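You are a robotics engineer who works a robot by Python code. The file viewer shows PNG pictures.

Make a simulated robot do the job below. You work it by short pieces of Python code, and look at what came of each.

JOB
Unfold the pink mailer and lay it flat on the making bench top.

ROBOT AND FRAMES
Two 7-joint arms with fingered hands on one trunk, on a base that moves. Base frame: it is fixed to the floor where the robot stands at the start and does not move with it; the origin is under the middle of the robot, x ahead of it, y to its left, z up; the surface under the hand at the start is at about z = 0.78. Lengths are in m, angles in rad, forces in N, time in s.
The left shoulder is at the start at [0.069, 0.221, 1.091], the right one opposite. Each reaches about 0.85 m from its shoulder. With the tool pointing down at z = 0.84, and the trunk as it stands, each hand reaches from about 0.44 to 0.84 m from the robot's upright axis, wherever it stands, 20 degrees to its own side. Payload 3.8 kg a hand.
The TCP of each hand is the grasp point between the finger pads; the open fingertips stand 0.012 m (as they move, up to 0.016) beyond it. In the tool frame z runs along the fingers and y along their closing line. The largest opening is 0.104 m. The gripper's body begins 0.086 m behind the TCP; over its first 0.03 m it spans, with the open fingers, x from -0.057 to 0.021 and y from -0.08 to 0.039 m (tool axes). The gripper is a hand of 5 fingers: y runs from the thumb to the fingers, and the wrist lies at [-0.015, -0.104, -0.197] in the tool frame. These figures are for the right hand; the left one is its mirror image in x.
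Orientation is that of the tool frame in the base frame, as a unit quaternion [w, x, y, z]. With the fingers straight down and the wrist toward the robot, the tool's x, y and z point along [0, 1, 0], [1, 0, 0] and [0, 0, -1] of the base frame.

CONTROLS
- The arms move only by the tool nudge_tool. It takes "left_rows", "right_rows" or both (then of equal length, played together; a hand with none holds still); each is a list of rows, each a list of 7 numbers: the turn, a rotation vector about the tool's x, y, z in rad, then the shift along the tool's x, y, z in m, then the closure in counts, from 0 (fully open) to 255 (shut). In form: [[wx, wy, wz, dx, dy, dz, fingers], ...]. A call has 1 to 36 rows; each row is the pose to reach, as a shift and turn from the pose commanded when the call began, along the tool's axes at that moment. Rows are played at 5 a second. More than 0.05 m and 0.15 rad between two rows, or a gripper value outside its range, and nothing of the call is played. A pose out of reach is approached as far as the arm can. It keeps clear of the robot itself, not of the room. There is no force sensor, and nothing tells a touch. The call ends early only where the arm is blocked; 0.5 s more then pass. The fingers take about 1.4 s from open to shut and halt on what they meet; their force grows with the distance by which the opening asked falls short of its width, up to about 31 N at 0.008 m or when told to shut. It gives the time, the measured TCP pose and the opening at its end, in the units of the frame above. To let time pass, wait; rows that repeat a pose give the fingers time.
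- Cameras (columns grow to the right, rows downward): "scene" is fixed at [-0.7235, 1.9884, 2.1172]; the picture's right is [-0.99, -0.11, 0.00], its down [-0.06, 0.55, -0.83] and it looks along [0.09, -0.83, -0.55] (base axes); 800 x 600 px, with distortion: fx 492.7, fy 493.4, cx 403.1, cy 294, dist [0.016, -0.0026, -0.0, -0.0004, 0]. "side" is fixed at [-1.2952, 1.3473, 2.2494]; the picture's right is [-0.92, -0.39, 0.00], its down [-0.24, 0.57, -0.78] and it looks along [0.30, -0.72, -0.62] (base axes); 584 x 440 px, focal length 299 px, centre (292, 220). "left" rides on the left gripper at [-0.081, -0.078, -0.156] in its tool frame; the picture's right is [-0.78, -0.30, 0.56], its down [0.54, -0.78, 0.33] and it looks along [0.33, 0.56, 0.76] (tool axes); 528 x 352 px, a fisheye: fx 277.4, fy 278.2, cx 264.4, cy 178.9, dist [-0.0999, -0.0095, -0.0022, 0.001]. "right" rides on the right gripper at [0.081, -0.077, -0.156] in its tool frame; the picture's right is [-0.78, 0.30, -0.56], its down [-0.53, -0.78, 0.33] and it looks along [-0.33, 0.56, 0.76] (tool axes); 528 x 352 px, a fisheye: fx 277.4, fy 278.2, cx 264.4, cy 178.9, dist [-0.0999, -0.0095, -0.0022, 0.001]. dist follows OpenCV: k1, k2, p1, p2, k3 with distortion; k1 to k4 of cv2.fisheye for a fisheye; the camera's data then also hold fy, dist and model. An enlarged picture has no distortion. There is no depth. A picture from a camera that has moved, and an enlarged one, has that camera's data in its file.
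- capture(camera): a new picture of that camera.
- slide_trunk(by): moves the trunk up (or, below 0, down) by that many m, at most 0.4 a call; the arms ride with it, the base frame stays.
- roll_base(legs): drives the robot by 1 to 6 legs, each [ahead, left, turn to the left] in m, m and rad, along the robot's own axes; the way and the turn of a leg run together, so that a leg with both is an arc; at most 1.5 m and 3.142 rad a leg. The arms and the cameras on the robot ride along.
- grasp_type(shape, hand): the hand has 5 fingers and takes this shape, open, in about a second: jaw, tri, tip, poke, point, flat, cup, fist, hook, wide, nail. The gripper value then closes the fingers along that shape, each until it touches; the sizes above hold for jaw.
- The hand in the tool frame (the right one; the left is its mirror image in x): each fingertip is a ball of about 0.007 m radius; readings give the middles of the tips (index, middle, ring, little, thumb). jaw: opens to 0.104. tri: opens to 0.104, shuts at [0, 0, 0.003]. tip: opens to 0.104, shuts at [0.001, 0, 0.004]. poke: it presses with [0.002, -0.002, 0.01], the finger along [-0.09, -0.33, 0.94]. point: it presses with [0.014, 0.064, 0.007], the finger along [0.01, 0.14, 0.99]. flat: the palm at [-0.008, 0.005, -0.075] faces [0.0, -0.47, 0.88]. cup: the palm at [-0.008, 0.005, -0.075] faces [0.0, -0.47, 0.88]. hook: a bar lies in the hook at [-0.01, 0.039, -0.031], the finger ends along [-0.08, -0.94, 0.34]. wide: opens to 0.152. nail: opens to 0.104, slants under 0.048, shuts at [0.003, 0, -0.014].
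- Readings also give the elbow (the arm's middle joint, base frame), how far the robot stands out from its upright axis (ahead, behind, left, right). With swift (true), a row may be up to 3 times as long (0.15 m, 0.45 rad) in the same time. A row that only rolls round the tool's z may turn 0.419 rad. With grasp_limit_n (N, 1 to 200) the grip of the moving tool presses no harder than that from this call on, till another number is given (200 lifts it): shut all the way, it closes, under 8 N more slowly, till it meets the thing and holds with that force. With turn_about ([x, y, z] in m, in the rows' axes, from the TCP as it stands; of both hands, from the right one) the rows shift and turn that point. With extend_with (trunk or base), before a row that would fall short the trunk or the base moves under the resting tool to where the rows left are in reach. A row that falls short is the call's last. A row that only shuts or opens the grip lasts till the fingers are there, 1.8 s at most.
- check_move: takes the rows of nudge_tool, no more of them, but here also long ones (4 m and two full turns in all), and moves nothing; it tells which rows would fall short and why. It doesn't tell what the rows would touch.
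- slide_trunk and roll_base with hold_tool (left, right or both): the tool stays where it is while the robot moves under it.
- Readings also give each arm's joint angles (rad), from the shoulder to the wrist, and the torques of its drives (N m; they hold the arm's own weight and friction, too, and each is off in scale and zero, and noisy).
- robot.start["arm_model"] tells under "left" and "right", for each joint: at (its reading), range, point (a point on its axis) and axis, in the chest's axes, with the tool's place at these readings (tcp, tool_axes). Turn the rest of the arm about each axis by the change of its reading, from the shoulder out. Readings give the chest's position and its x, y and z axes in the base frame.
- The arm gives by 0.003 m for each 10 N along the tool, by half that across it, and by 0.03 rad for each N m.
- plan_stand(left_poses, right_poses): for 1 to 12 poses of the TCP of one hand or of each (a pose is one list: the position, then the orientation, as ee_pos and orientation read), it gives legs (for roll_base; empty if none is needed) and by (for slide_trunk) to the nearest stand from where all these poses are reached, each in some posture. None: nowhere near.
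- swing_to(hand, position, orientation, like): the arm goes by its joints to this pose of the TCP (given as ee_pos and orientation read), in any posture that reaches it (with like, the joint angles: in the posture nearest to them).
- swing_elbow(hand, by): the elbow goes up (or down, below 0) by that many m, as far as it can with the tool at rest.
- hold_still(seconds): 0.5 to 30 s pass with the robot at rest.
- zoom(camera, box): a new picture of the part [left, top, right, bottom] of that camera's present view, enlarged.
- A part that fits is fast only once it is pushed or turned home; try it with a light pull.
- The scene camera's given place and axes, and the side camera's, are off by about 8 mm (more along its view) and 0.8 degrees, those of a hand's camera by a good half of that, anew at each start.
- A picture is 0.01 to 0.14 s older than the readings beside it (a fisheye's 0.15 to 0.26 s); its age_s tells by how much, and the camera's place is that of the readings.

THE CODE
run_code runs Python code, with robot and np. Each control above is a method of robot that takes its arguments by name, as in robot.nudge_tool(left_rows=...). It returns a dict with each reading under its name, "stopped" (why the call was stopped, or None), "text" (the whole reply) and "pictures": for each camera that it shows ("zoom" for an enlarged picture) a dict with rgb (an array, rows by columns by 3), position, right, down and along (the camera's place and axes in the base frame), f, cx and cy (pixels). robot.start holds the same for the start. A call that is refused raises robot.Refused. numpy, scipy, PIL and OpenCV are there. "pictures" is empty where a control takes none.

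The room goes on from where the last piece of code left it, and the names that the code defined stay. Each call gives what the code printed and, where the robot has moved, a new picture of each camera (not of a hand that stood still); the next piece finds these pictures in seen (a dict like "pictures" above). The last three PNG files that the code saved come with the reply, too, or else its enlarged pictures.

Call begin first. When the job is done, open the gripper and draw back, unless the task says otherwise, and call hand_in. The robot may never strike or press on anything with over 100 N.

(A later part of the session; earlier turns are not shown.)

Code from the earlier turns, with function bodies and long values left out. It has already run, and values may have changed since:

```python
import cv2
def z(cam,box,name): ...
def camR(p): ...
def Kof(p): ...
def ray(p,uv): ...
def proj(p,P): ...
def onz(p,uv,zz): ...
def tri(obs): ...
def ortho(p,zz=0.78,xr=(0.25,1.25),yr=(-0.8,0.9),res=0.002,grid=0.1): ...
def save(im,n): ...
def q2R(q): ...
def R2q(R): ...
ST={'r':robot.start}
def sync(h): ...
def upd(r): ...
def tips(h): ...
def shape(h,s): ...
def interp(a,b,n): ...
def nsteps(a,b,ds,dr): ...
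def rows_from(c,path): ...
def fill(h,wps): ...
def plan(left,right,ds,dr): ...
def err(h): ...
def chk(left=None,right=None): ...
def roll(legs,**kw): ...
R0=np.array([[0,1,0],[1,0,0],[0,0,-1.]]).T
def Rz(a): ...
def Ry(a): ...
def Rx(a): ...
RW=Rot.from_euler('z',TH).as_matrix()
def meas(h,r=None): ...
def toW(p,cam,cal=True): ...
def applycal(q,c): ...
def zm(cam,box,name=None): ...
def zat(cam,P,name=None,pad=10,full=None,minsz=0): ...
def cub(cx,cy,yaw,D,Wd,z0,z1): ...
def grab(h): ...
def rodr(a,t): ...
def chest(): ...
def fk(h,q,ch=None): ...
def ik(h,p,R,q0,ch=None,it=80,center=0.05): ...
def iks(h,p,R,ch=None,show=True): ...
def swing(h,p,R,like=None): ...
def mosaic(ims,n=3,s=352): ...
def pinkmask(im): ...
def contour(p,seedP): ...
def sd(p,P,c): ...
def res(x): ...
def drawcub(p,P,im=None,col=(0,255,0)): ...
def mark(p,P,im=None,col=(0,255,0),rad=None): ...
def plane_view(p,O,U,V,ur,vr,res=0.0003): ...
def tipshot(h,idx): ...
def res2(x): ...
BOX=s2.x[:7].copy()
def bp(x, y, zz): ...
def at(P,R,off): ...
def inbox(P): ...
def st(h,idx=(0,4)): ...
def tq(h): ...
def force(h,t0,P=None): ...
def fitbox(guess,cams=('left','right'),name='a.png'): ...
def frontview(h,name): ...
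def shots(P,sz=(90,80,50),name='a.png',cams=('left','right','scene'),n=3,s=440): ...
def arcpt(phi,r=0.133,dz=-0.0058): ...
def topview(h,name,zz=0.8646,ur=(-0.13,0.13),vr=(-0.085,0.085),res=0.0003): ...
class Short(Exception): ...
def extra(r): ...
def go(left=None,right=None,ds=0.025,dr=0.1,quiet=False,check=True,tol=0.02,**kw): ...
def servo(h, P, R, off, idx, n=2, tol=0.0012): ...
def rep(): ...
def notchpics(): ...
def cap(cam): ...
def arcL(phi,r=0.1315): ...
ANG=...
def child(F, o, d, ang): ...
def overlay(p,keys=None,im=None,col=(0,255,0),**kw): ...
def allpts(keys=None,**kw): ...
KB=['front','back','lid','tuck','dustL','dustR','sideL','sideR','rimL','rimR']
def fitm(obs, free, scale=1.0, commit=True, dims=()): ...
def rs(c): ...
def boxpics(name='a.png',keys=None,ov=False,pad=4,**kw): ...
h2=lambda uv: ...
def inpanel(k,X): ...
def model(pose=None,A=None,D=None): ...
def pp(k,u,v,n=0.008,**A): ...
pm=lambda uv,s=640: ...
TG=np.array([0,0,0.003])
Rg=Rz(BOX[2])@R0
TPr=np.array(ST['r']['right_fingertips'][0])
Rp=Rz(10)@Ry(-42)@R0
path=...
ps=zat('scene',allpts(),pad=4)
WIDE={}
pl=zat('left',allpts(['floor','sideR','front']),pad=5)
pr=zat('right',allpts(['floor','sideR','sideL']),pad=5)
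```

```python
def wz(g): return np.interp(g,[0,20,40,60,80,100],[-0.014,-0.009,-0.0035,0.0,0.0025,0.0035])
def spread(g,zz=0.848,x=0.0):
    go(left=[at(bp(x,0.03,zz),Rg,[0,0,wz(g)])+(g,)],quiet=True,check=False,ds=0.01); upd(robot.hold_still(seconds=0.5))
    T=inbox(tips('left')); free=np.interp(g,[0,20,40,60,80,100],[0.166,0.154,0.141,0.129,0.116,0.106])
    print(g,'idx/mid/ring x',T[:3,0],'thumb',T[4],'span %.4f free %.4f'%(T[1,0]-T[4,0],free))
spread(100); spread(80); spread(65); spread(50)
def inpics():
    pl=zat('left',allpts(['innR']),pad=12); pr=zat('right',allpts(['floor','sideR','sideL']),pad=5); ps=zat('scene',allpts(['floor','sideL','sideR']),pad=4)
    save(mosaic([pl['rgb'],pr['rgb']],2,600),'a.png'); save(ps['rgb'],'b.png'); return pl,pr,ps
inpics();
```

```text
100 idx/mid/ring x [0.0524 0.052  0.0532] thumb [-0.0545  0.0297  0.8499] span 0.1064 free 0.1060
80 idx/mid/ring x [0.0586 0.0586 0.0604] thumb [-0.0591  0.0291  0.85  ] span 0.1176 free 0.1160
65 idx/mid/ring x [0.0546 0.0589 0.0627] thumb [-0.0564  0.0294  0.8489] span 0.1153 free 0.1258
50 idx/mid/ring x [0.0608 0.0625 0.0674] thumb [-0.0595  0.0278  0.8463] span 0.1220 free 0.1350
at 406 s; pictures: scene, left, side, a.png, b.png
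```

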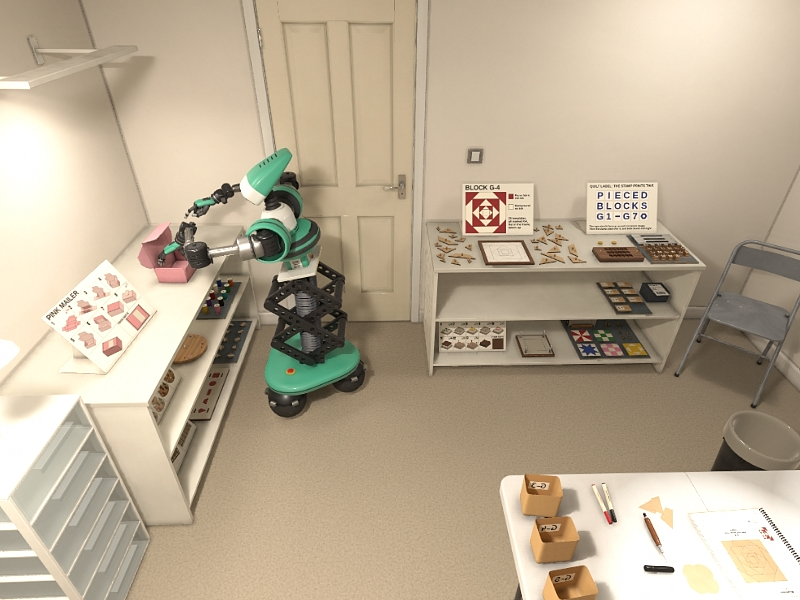

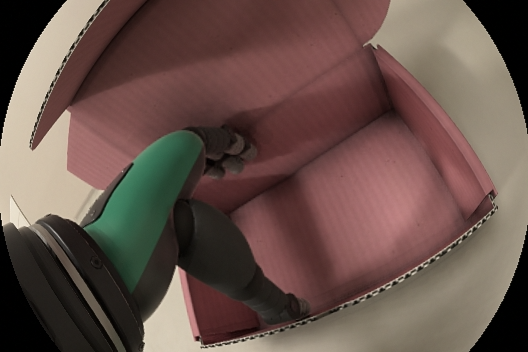

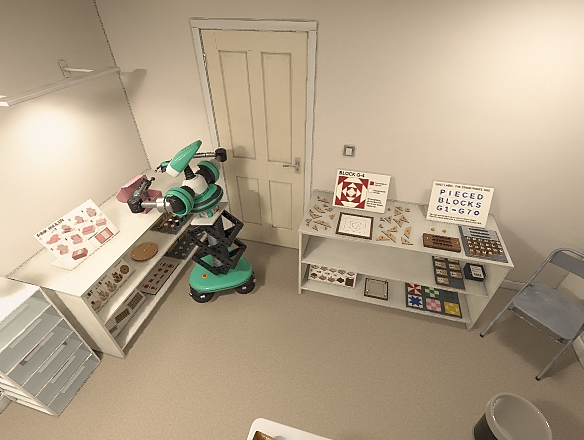

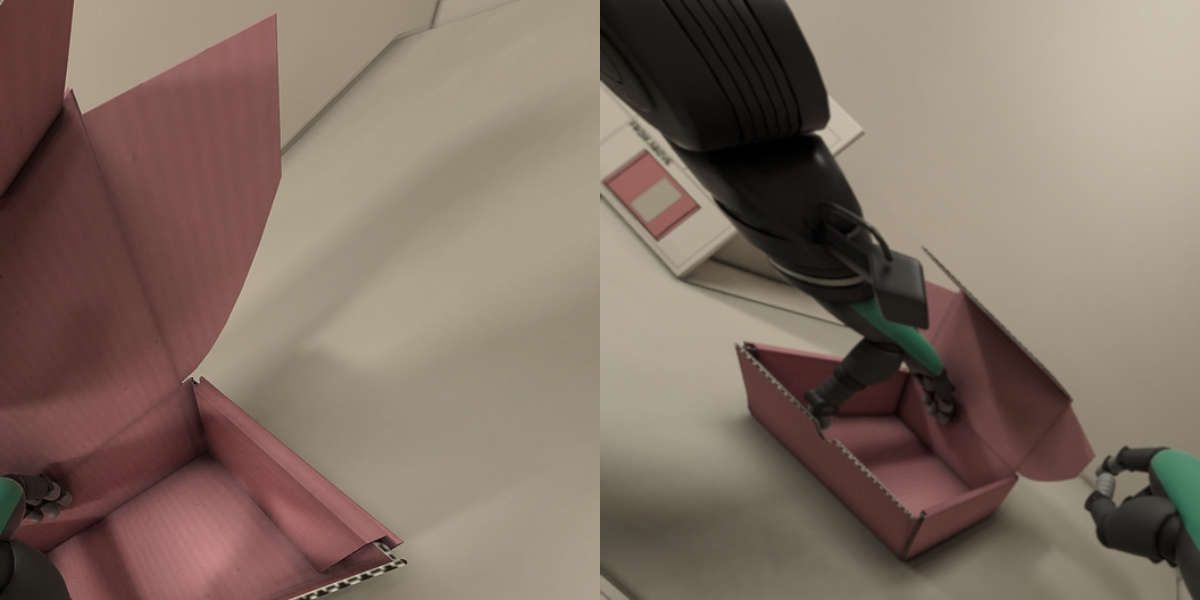

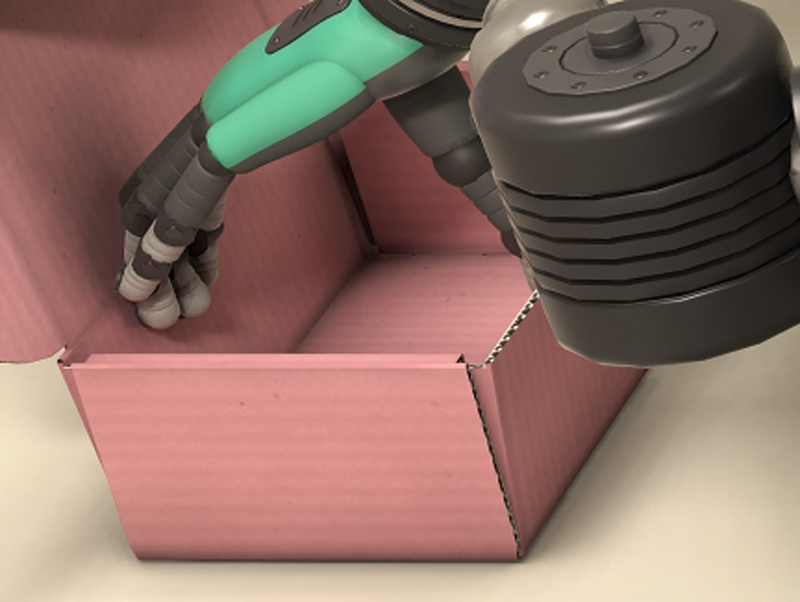

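```python
spread(36)
def inpics():
    pl=zat('left',[bp(x_,-0.10,z_) for x_ in(-0.06,0.06) for z_ in (0.78,0.80)],pad=8); pr=zat('right',allpts(['innL']),pad=8); ps=zat('scene',allpts(['floor','sideL','sideR']),pad=4)
    save(mosaic([pl['rgb'],pr['rgb']],2,600),'a.png'); save(ps['rgb'],'b.png'); return pl,pr,ps
inpics();
```

```text
36 idx/mid/ring x [0.0669 0.0686 0.0738] thumb [-0.0592  0.0302  0.8452] span 0.1278 free 0.1436
at 408 s; pictures: scene, left, side, a.png, b.png
```

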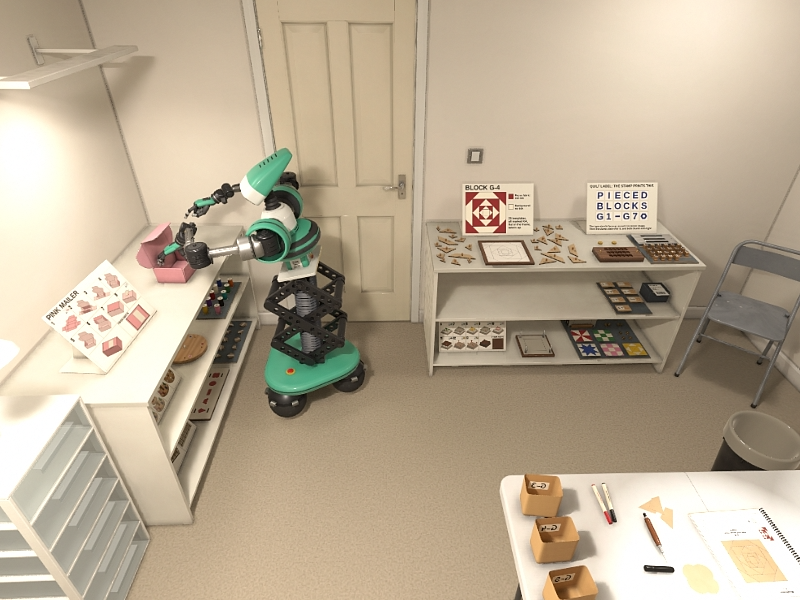

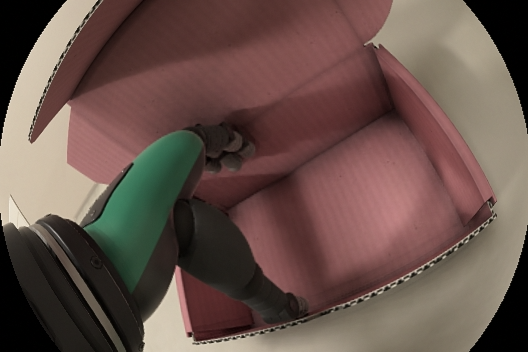

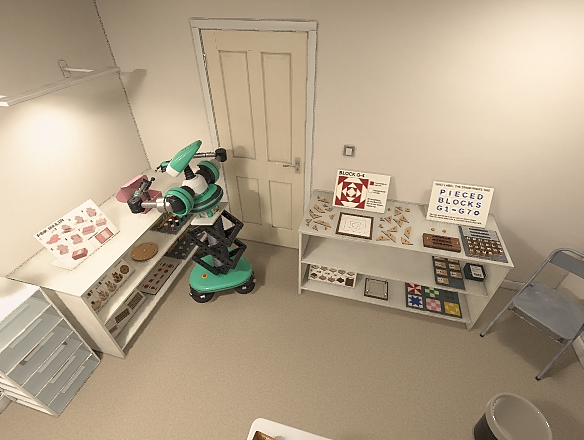

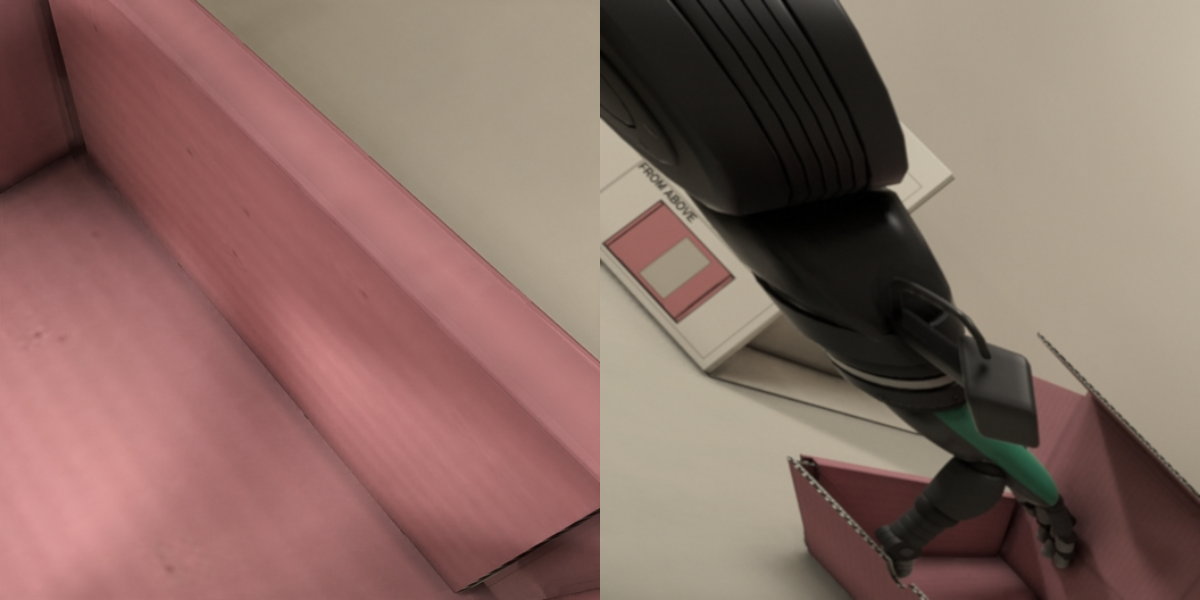

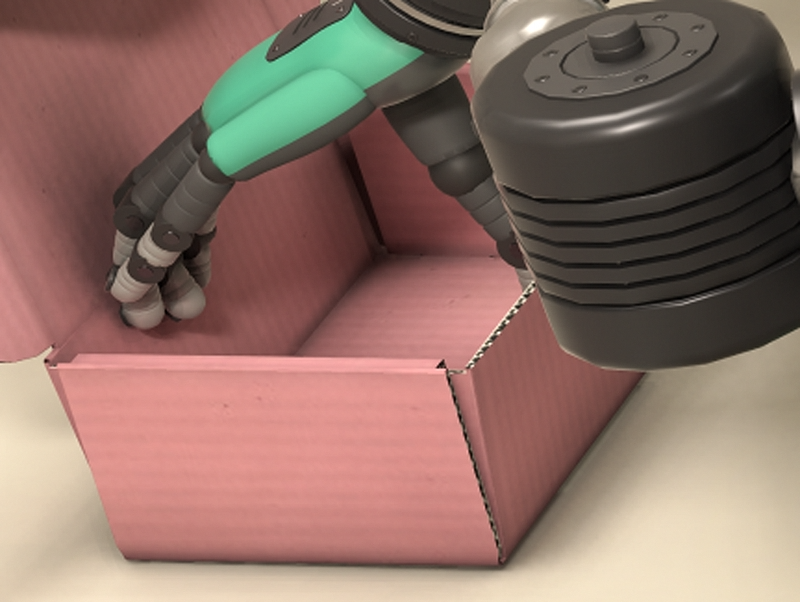

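```python
BOX[0]+=0.003
C_=bp(-0.068,-0.108,0.858)
a=zat('left',[C_],minsz=50)
go(right=[((0.60,-0.37,0.88),Rz(20)@Ry(-20)@R0)],ds=0.02)
b=zat('right',[C_],minsz=70); c=zat('right',[bp(0.07,-0.108,0.858)],minsz=70); d=zat('left',[bp(0.07,-0.108,0.858)],minsz=50)
save(mosaic([a['rgb'],b['rgb'],d['rgb'],c['rgb']],2,500),'a.png')
```

```text
right p [ 0.5987 -0.3706  0.8794] err [-1.3 -0.6 -0.6] [-0.1  0.2 -0.1] w 0.0961
at 410 s; pictures: scene, right, side, a.png
```

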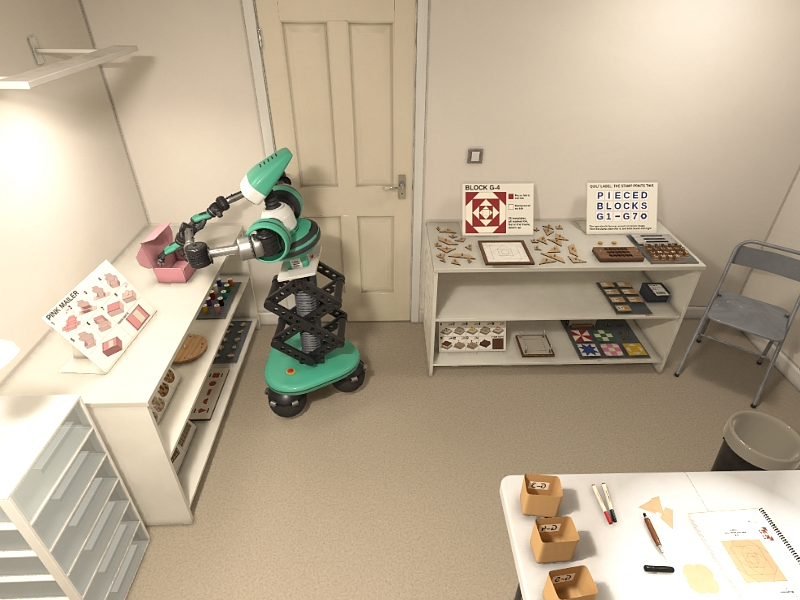

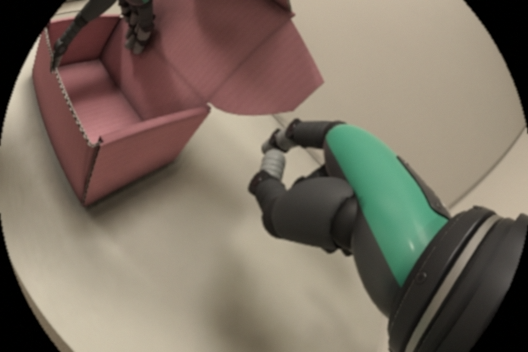

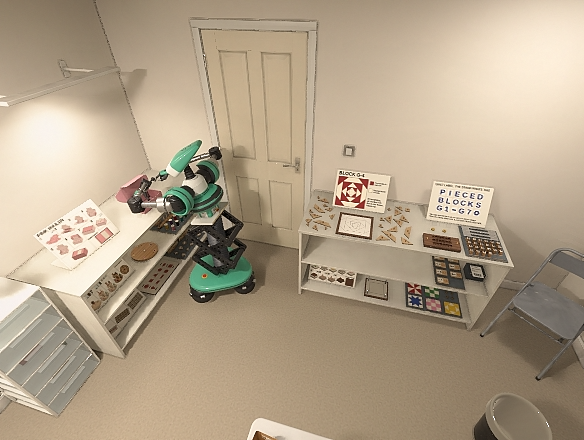

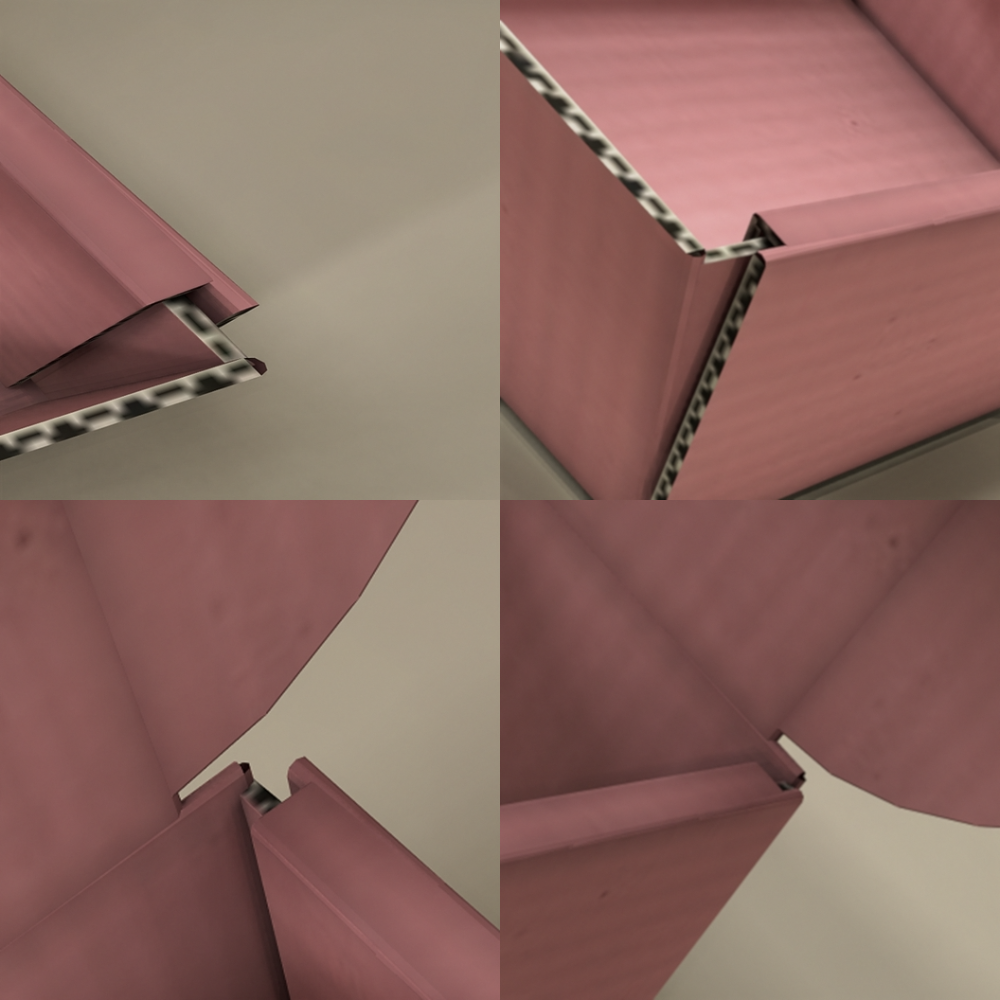

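```python
spread(22)
def inpics():
    pl=zat('left',[bp(x_,-0.10,z_) for x_ in(-0.06,0.06) for z_ in (0.78,0.80)],pad=8); pr=zat('right',[bp(-0.068,-0.108,0.858)],minsz=70); ps=zat('scene',allpts(['floor','sideL','sideR']),pad=4)
    save(mosaic([pl['rgb'],pr['rgb']],2,500),'a.png'); save(ps['rgb'],'b.png'); return pl,pr,ps
inpics();
```

```text
22 idx/mid/ring x [0.0702 0.0659 0.0736] thumb [-0.0615  0.033   0.8427] span 0.1274 free 0.1527
at 411 s; pictures: scene, left, side, a.png, b.png
```

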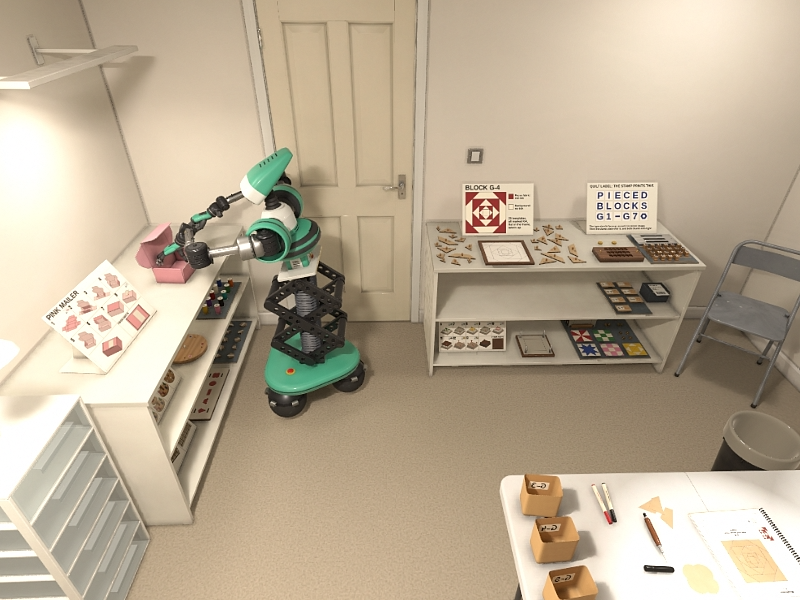

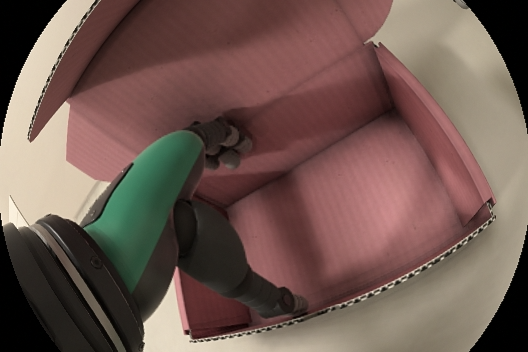

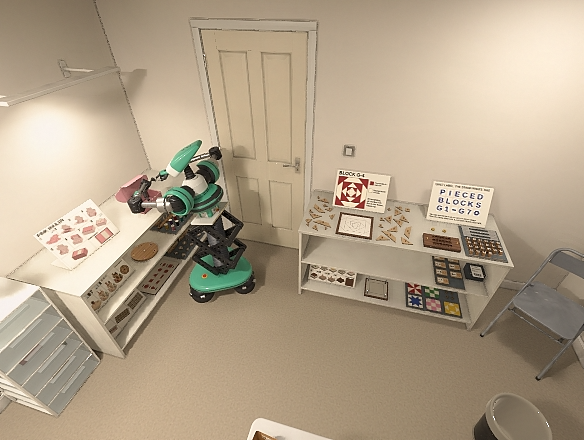

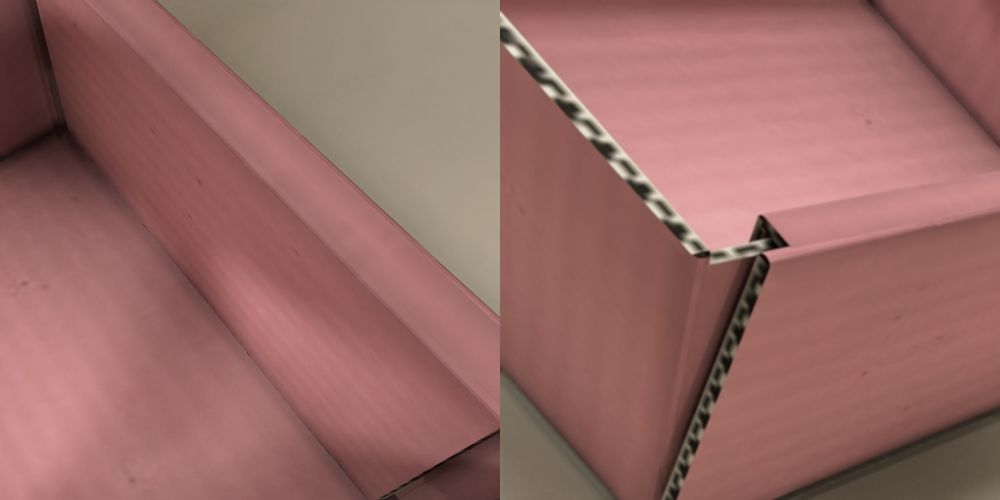

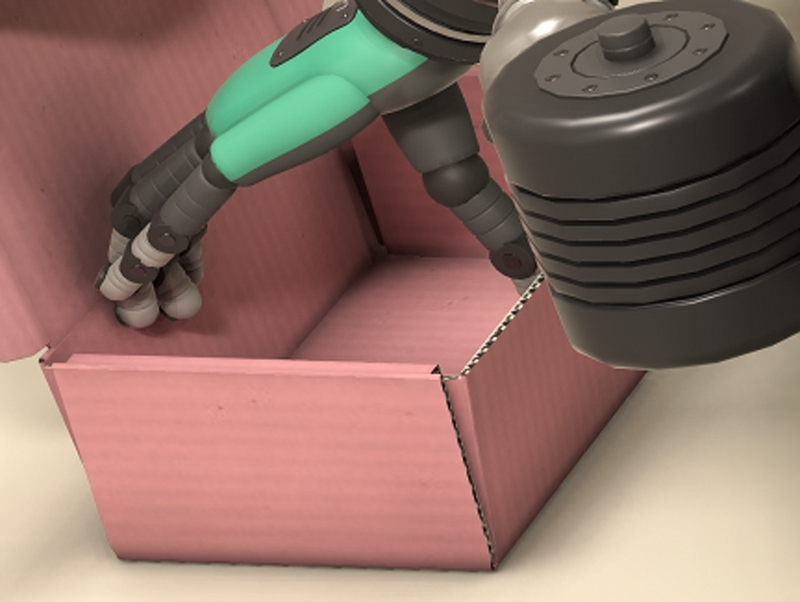

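```python
pr=zat('right',[bp(-0.068,-0.108,0.858)],minsz=60); pl=zat('left',[bp(-0.068,-0.108,0.858)],minsz=50)
a=plane_view(pr,bp(-0.0645,0,0.8646),[0,-1,0],[0,0,1],(0.095,0.125),(-0.015,0.015),res=0.00006)
b=plane_view(pl,bp(-0.0645,0,0.8646),[0,-1,0],[0,0,1],(0.095,0.125),(-0.015,0.015),res=0.00006)
save(np.hstack([a,b]),'a.png')
pr=zat('right',[bp(x_,0.10,z_) for x_ in(-0.06,0.06) for z_ in (0.78,0.80)],pad=4)
ps=zat('scene',[bp(x_,-0.10,z_) for x_ in(-0.06,0.06) for z_ in (0.78,0.80)],pad=2)
def enh(im):
    g=im.astype(float); lo,hi=np.percentile(g,[2,98]); return np.clip((g-lo)/(hi-lo)*255,0,255).astype(np.uint8)
save(mosaic([enh(pr['rgb']),enh(ps['rgb'])],2,600),'b.png')
```

```text
at 411 s; pictures: a.png, b.png
```

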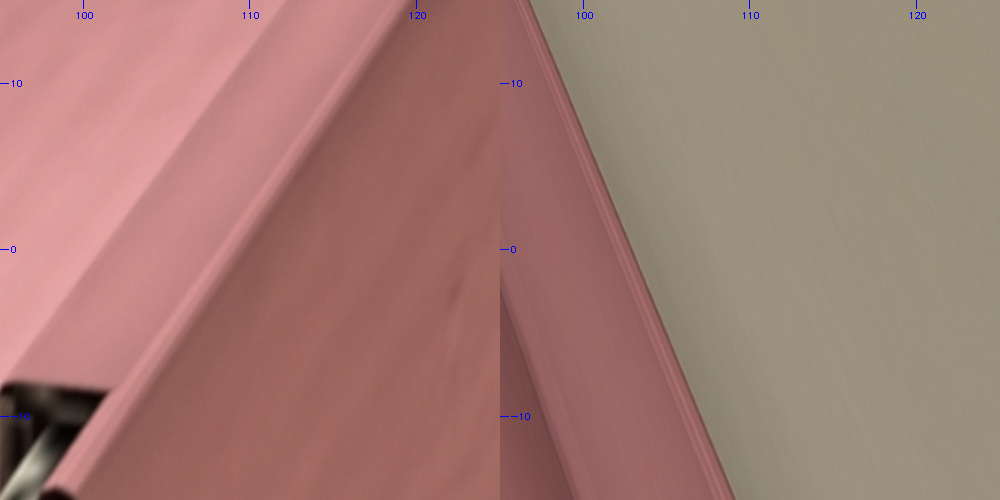

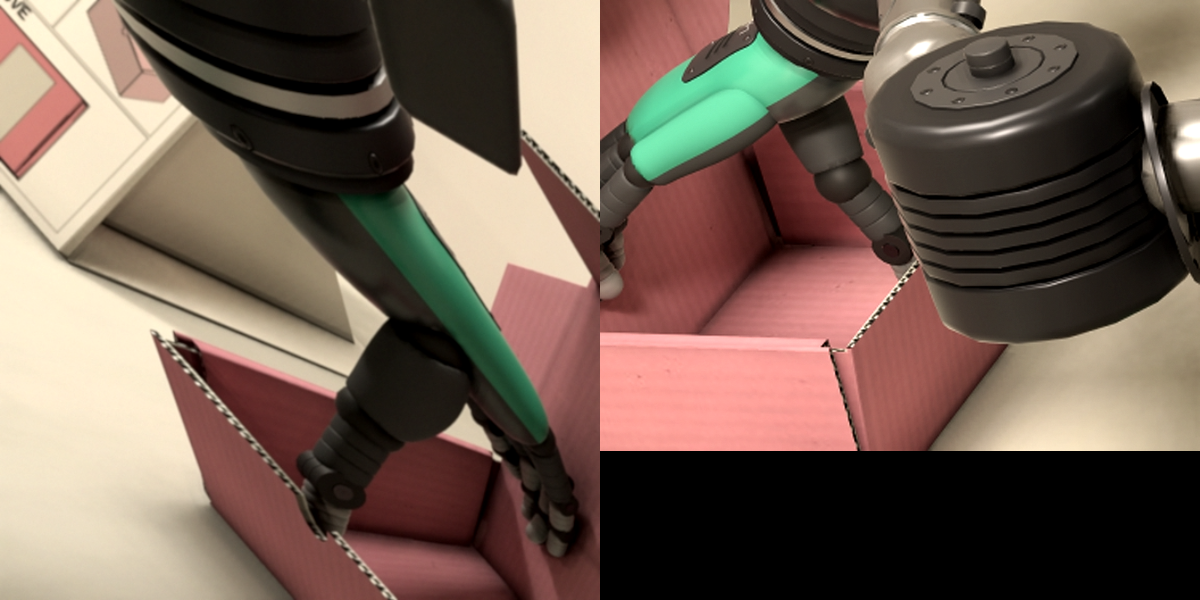

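```python
spread(40,x=-0.003)
go(right=[((0.60,-0.36,0.92),Rz(40)@Ry(-10)@R0)],ds=0.02)
shape('right','tri')
pr=zat('right',allpts(['floor','sideR']),pad=8); pl=zat('left',allpts(['sideR']),pad=8)
save(cv2.resize(pr['rgb'],(792,792)),'a.png'); save(cv2.resize(pl['rgb'],(792,792)),'b.png')
```

```text
40 idx/mid/ring x [0.0655 0.0631 0.0687] thumb [-0.0661  0.0286  0.8459] span 0.1292 free 0.1410
right p [ 0.5979 -0.3596  0.9201] err [-2.1  0.4  0.1] [-0.  -0.2 -0. ] w 0.0961
at 417 s; pictures: scene, right, left, side, a.png, b.png
```

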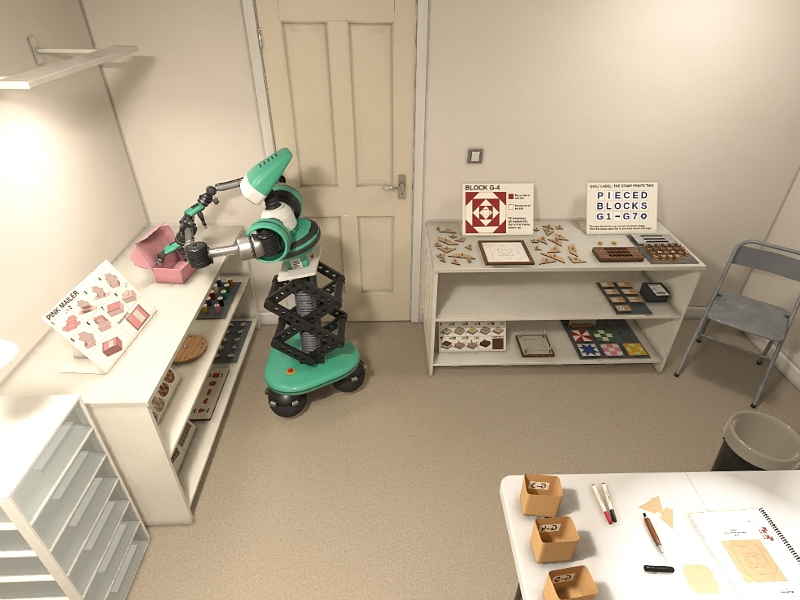

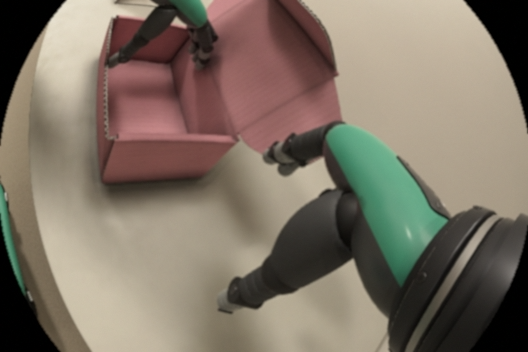

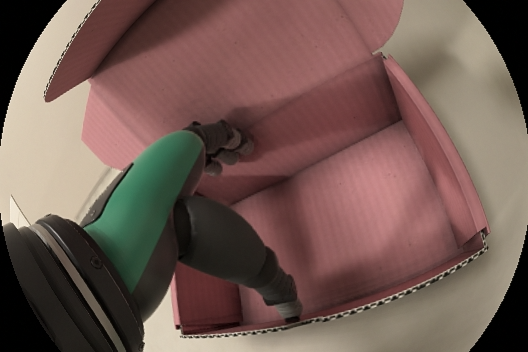

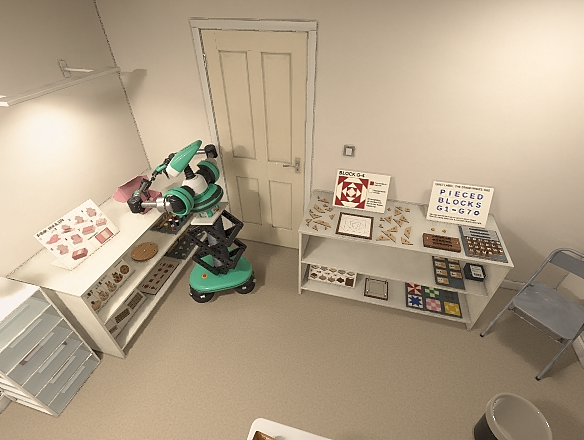

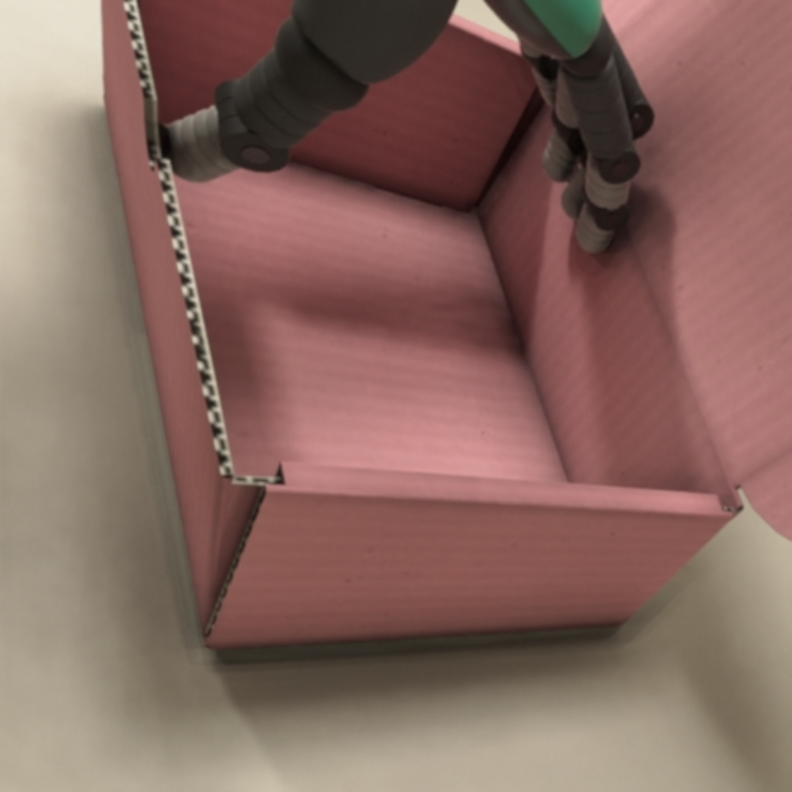

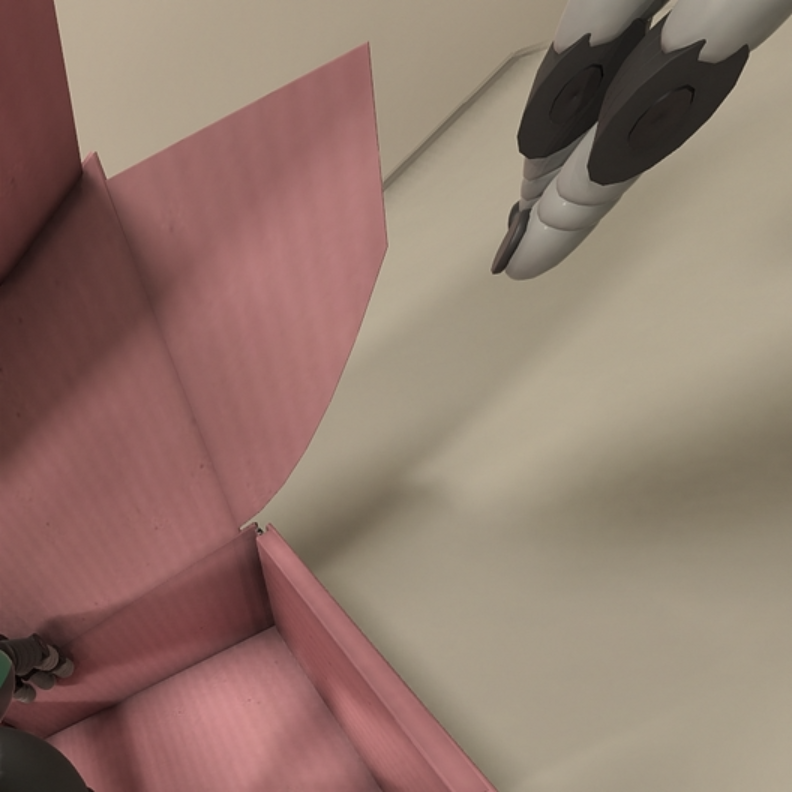

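```python
go(left=[at(bp(-0.003,0.03,0.848),Rg,[0,0,0.002])+(70,),at(bp(-0.003,0.03,0.848),Rg,[0,0,0.003])+(130,)],quiet=True,ds=0.002)
go(left=[at(bp(-0.008,0.03,0.878),Rg,TG),at(bp(-0.06,0.05,0.91),Rg,TG),at(bp(-0.06,0.15,0.95),Rz(-50)@R0,TG)],ds=0.02)
shape('left','tri')
pr=zat('right',allpts(['floor','sideR','sideL']),pad=8); pl=zat('left',allpts(['floor','sideR','sideL']),pad=8)
save(mosaic([pl['rgb'],pr['rgb']],2,660),'a.png')
```

```text
left p [ 0.5673 -0.0005  0.9542] err [-0.7 -0.5  1.2] [-0.  -0.3 -0.3] w 0.0732
at 424 s; pictures: scene, left, side, a.png
```

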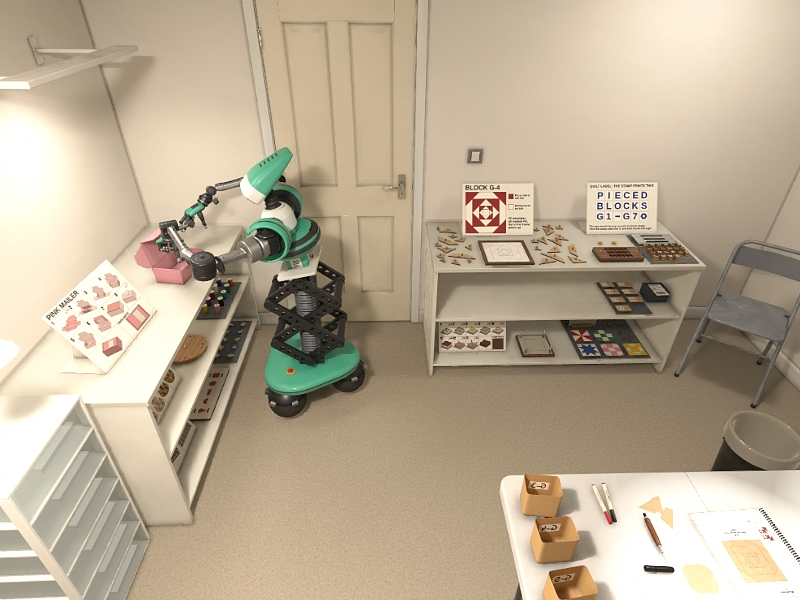

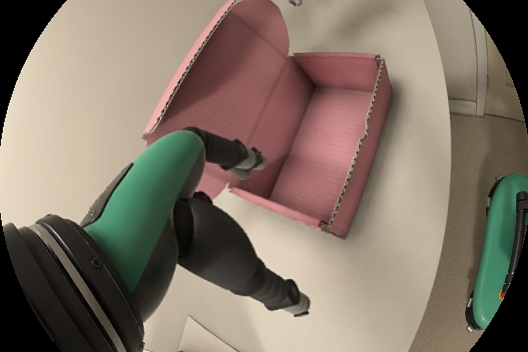

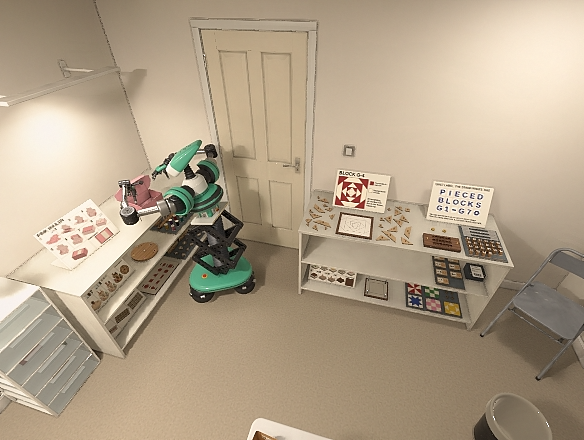

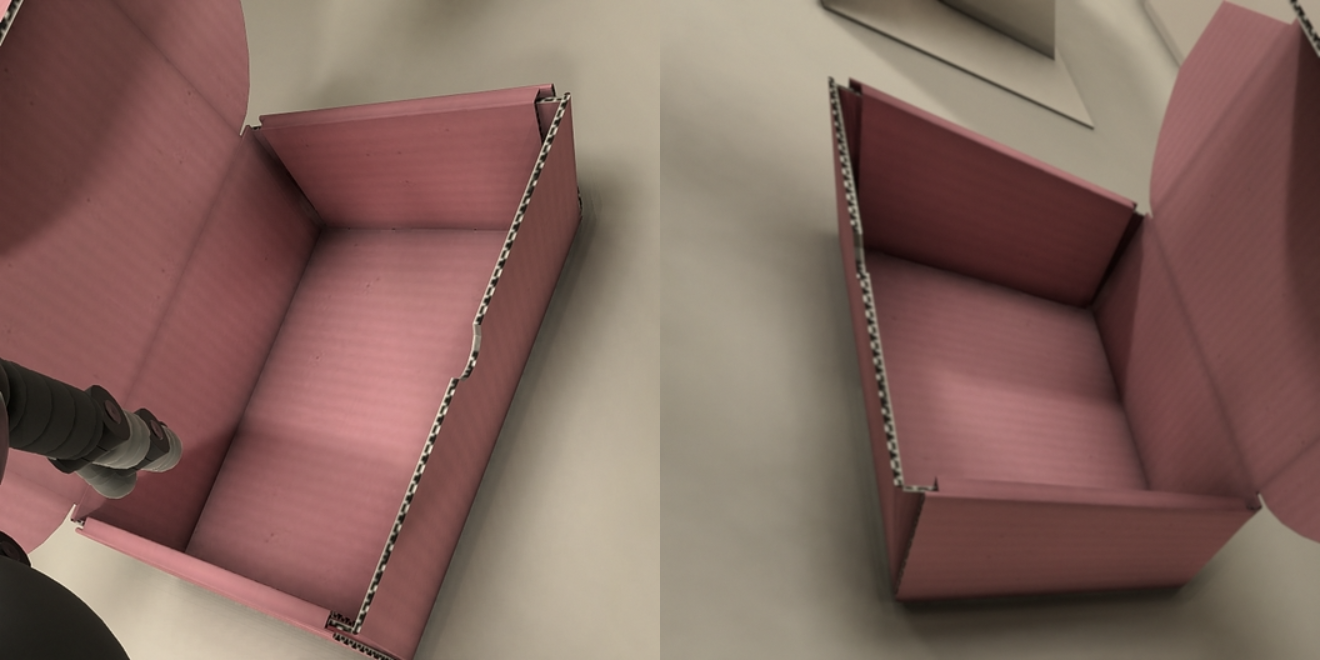

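```python
pm=lambda u,v:(u*528/660,v*528/660)
fitm([(pl,'sideR',1,pm(552,85)),(pl,'sideR',0,pm(580,203)),(pl,'sideL',2,pm(335,638)),(pl,'sideL',1,pm(78,530)),(pl,'front',2,pm(570,95)),(pl,'front',1,pm(357,632)),
      (pr,'sideL',2,pm(190,80)),(pr,'sideR',1,pm(262,493)),(pr,'sideR',0,pm(237,599)),(pr,'sideR',2,pm(598,509)),(pr,'sideR',3,pm(519,585)),(pr,'front',2,pm(242,489)),(pr,'front',1,pm(171,78))],['pose','front'])
def Rside(h,beta=0,yaw=90):
    s=1 if h=='right' else -1
    return Rz(BOX[2]+s*yaw)@Ry(-beta)@R0
for h,s in (('left',1),('right',-1)):
    for b in (-10,30): print(h,b,[ (np.round(o[0],2),round(o[1],2)) for o in iks(h,bp(-0.02,s*0.109,0.86),Rside(h,b),show=False)[:1]])
```

```text
pose [ 0.6207 -0.139  -8.9837] {'front': np.float64(84.1)} {} res [ 4.6 14.7  4.9  2.7  5.3  2.3  1.   4.4  2.4  5.8  1.3  2.7  4.3]
left -10 [(array([ 1.73,  0.37, -1.56,  1.04, -1.19,  1.33,  2.02]), np.float64(0.68))]
left 30 [(array([ 1.48,  0.47, -1.35,  0.85, -0.64,  1.34,  1.55]), np.float64(0.67))]
right -10 [(array([ 1.71,  0.79, -1.54,  1.45, -1.28,  1.21,  2.33]), np.float64(0.68))]
right 30 [(array([ 1.32,  0.97, -1.26,  1.39, -0.64,  1.02,  1.69]), np.float64(0.99))]
at 424 s; pictures: none, as the robot has not moved
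```

```python
XW=-0.028
go(left=[at(bp(-0.045,0.14,0.92),Rside('left',0),TG)+(150,),at(bp(XW,0.109,0.885),Rside('left',0),TG)],right=[at(bp(-0.045,-0.14,0.92),Rside('right',-5),TG)+(150,),at(bp(XW,-0.109,0.885),Rside('right',-10),TG)],ds=0.02,dr=0.08)
print(ST['r']['left_joint angles'],ST['r']['right_joint angles'],RW.T@ST['r']['right_elbow'])
go(left=[at(bp(XW,0.109,0.855),Rside('left',0),TG)],right=[at(bp(XW,-0.109,0.8555),Rside('right',-10),TG)],ds=0.01)
st('left',(0,1,4)); st('right',(0,1,4))
pr=zat('right',allpts(['sideR']),pad=8); pl=zat('left',allpts(['sideL']),pad=8)
save(mosaic([overlay(pl,['sideL','innL']),overlay(pr,['sideR','innR'])],2,560),'a.png')
```

```text
left p [ 0.6097 -0.027   0.8896] err [-0.4 -0.   1.6] [ 0.   0.  -0.1] w 0.0417
right p [ 0.5756 -0.2414  0.8879] err [-0.6  0.4 -0.1] [-0.2  0.3 -0. ] w 0.0415
[1.623, 0.463, -1.304, 1.117, 1.937, -1.393, -1.126] [2.093, 0.768, -1.984, 1.508, 2.164, -1.072, -0.859] [ 0.3078 -0.4914  1.1491]
left p [ 0.61   -0.0263  0.859 ] err [-0.1  0.6  1. ] [ 0.  0. -0.] w 0.0417
right p [ 0.5746 -0.2405  0.8584] err [-1.6  1.3 -0.1] [-0.2  0.3 -0. ] w 0.0415
left tips(box) [-0.0374  0.0806  0.8554] [-0.019   0.0816  0.8554] [-0.0294  0.1386  0.8564] err [-0.1  0.6  1. ] [ 0.  0. -0.] tq [14.34, 0.85, 4.8, 3.11, 0.37, 0.27, 0.02]
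right tips(box) [-0.0373 -0.0812  0.8495] [-0.0207 -0.0795  0.8494] [-0.0293 -0.1368  0.8606] err [-1.6  1.3 -0.1] [-0.2  0.3 -0. ] tq [15.29, 0.87, 8.88, -1.4, 0.68, 0.22, -0.03]
at 429 s; pictures: scene, right, left, side, a.png
```

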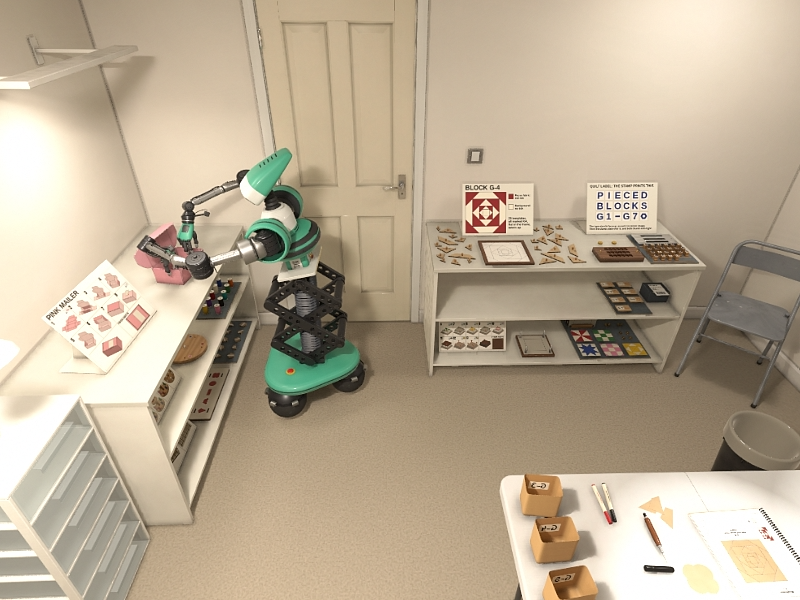

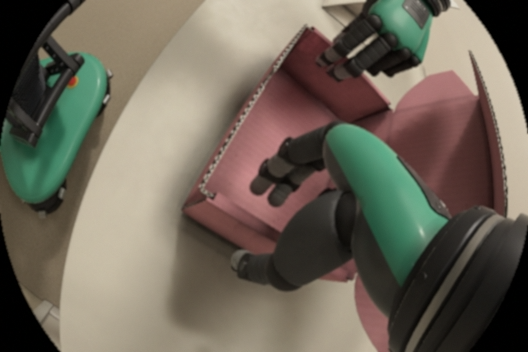

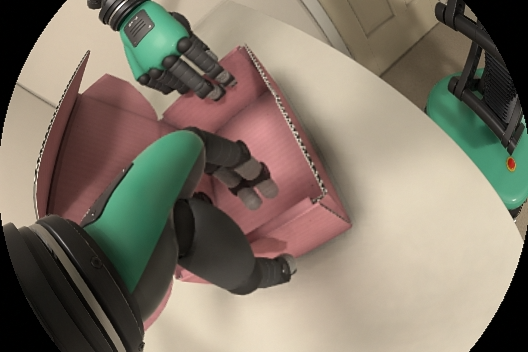

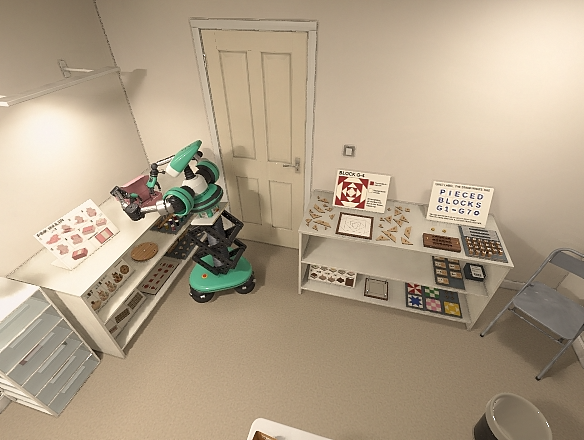

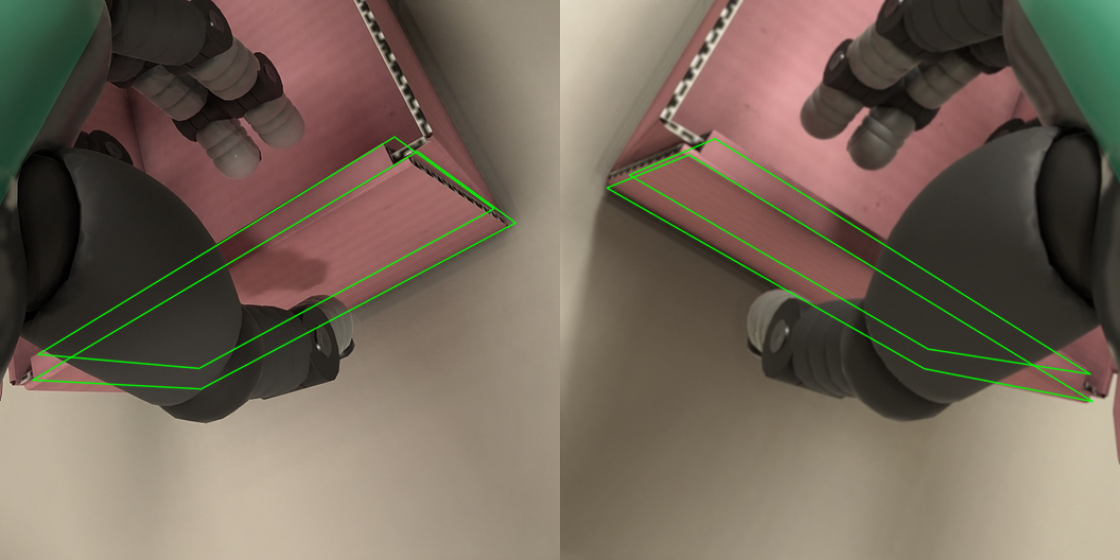

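```python
go(left=[(None,None,255)],grasp_limit_n=12,quiet=True); go(right=[(None,None,255)],grasp_limit_n=28,quiet=True)
st('left',(0,1,4)); st('right',(0,1,4)); t0r=tq('right'); t0l=tq('left')
def wallpics(name='a.png'):
    a=zat('right',[bp(-0.06,-0.108,0.858),bp(-0.02,-0.108,0.858)],pad=25); b=zat('left',allpts(['innR']),pad=6)
    save(mosaic([a['rgb'],b['rgb']],2,600),name)
wallpics('b.png')
for b_,zz in ((0,0.856),(10,0.8565),(20,0.857)):
    go(right=[at(bp(XW,-0.109,zz),Rside('right',b_),TG)],quiet=True,dr=0.04,ds=0.01); T=inbox(tips('right')); print(b_,T[0],T[1],T[4],force('right',t0r).round(1),force('left',t0l).round(1))
wallpics()
```

```text
left tips(box) [-0.0369  0.1001  0.8558] [-0.0196  0.0997  0.8559] [-0.0286  0.1204  0.856 ] err [-0.1  0.3  1.1] [ 0.   0.  -0.1] tq [14.48, 1.12, 5.04, 1.91, 0.27, 0.2, 0.01]
right tips(box) [-0.0392 -0.0994  0.8523] [-0.0205 -0.1005  0.853 ] [-0.0292 -0.1213  0.8587] err [-1.5  1.7  0.2] [-0.2  0.3  0.1] tq [14.71, 0.81, 8.63, -2.22, 0.43, -0.03, -0.08]
0 [-0.0382 -0.1029  0.8535] [-0.0229 -0.1018  0.854 ] [-0.0312 -0.1201  0.855 ] [-0.1 -1.9 -0.3] [ 0.1  0.3 -0.9]
10 [-0.0384 -0.1016  0.8566] [-0.0201 -0.1022  0.8569] [-0.029  -0.1194  0.8565] [-0.3 -4.  -0. ] [0.1 1.2 0.2]
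20 [-0.0386 -0.1015  0.8585] [-0.0207 -0.101   0.8591] [-0.0299 -0.1187  0.8554] [ 0.6 -4.7 -2.8] [0.3 2.3 0.9]
at 438 s; pictures: scene, right, left, side, b.png, a.png
```

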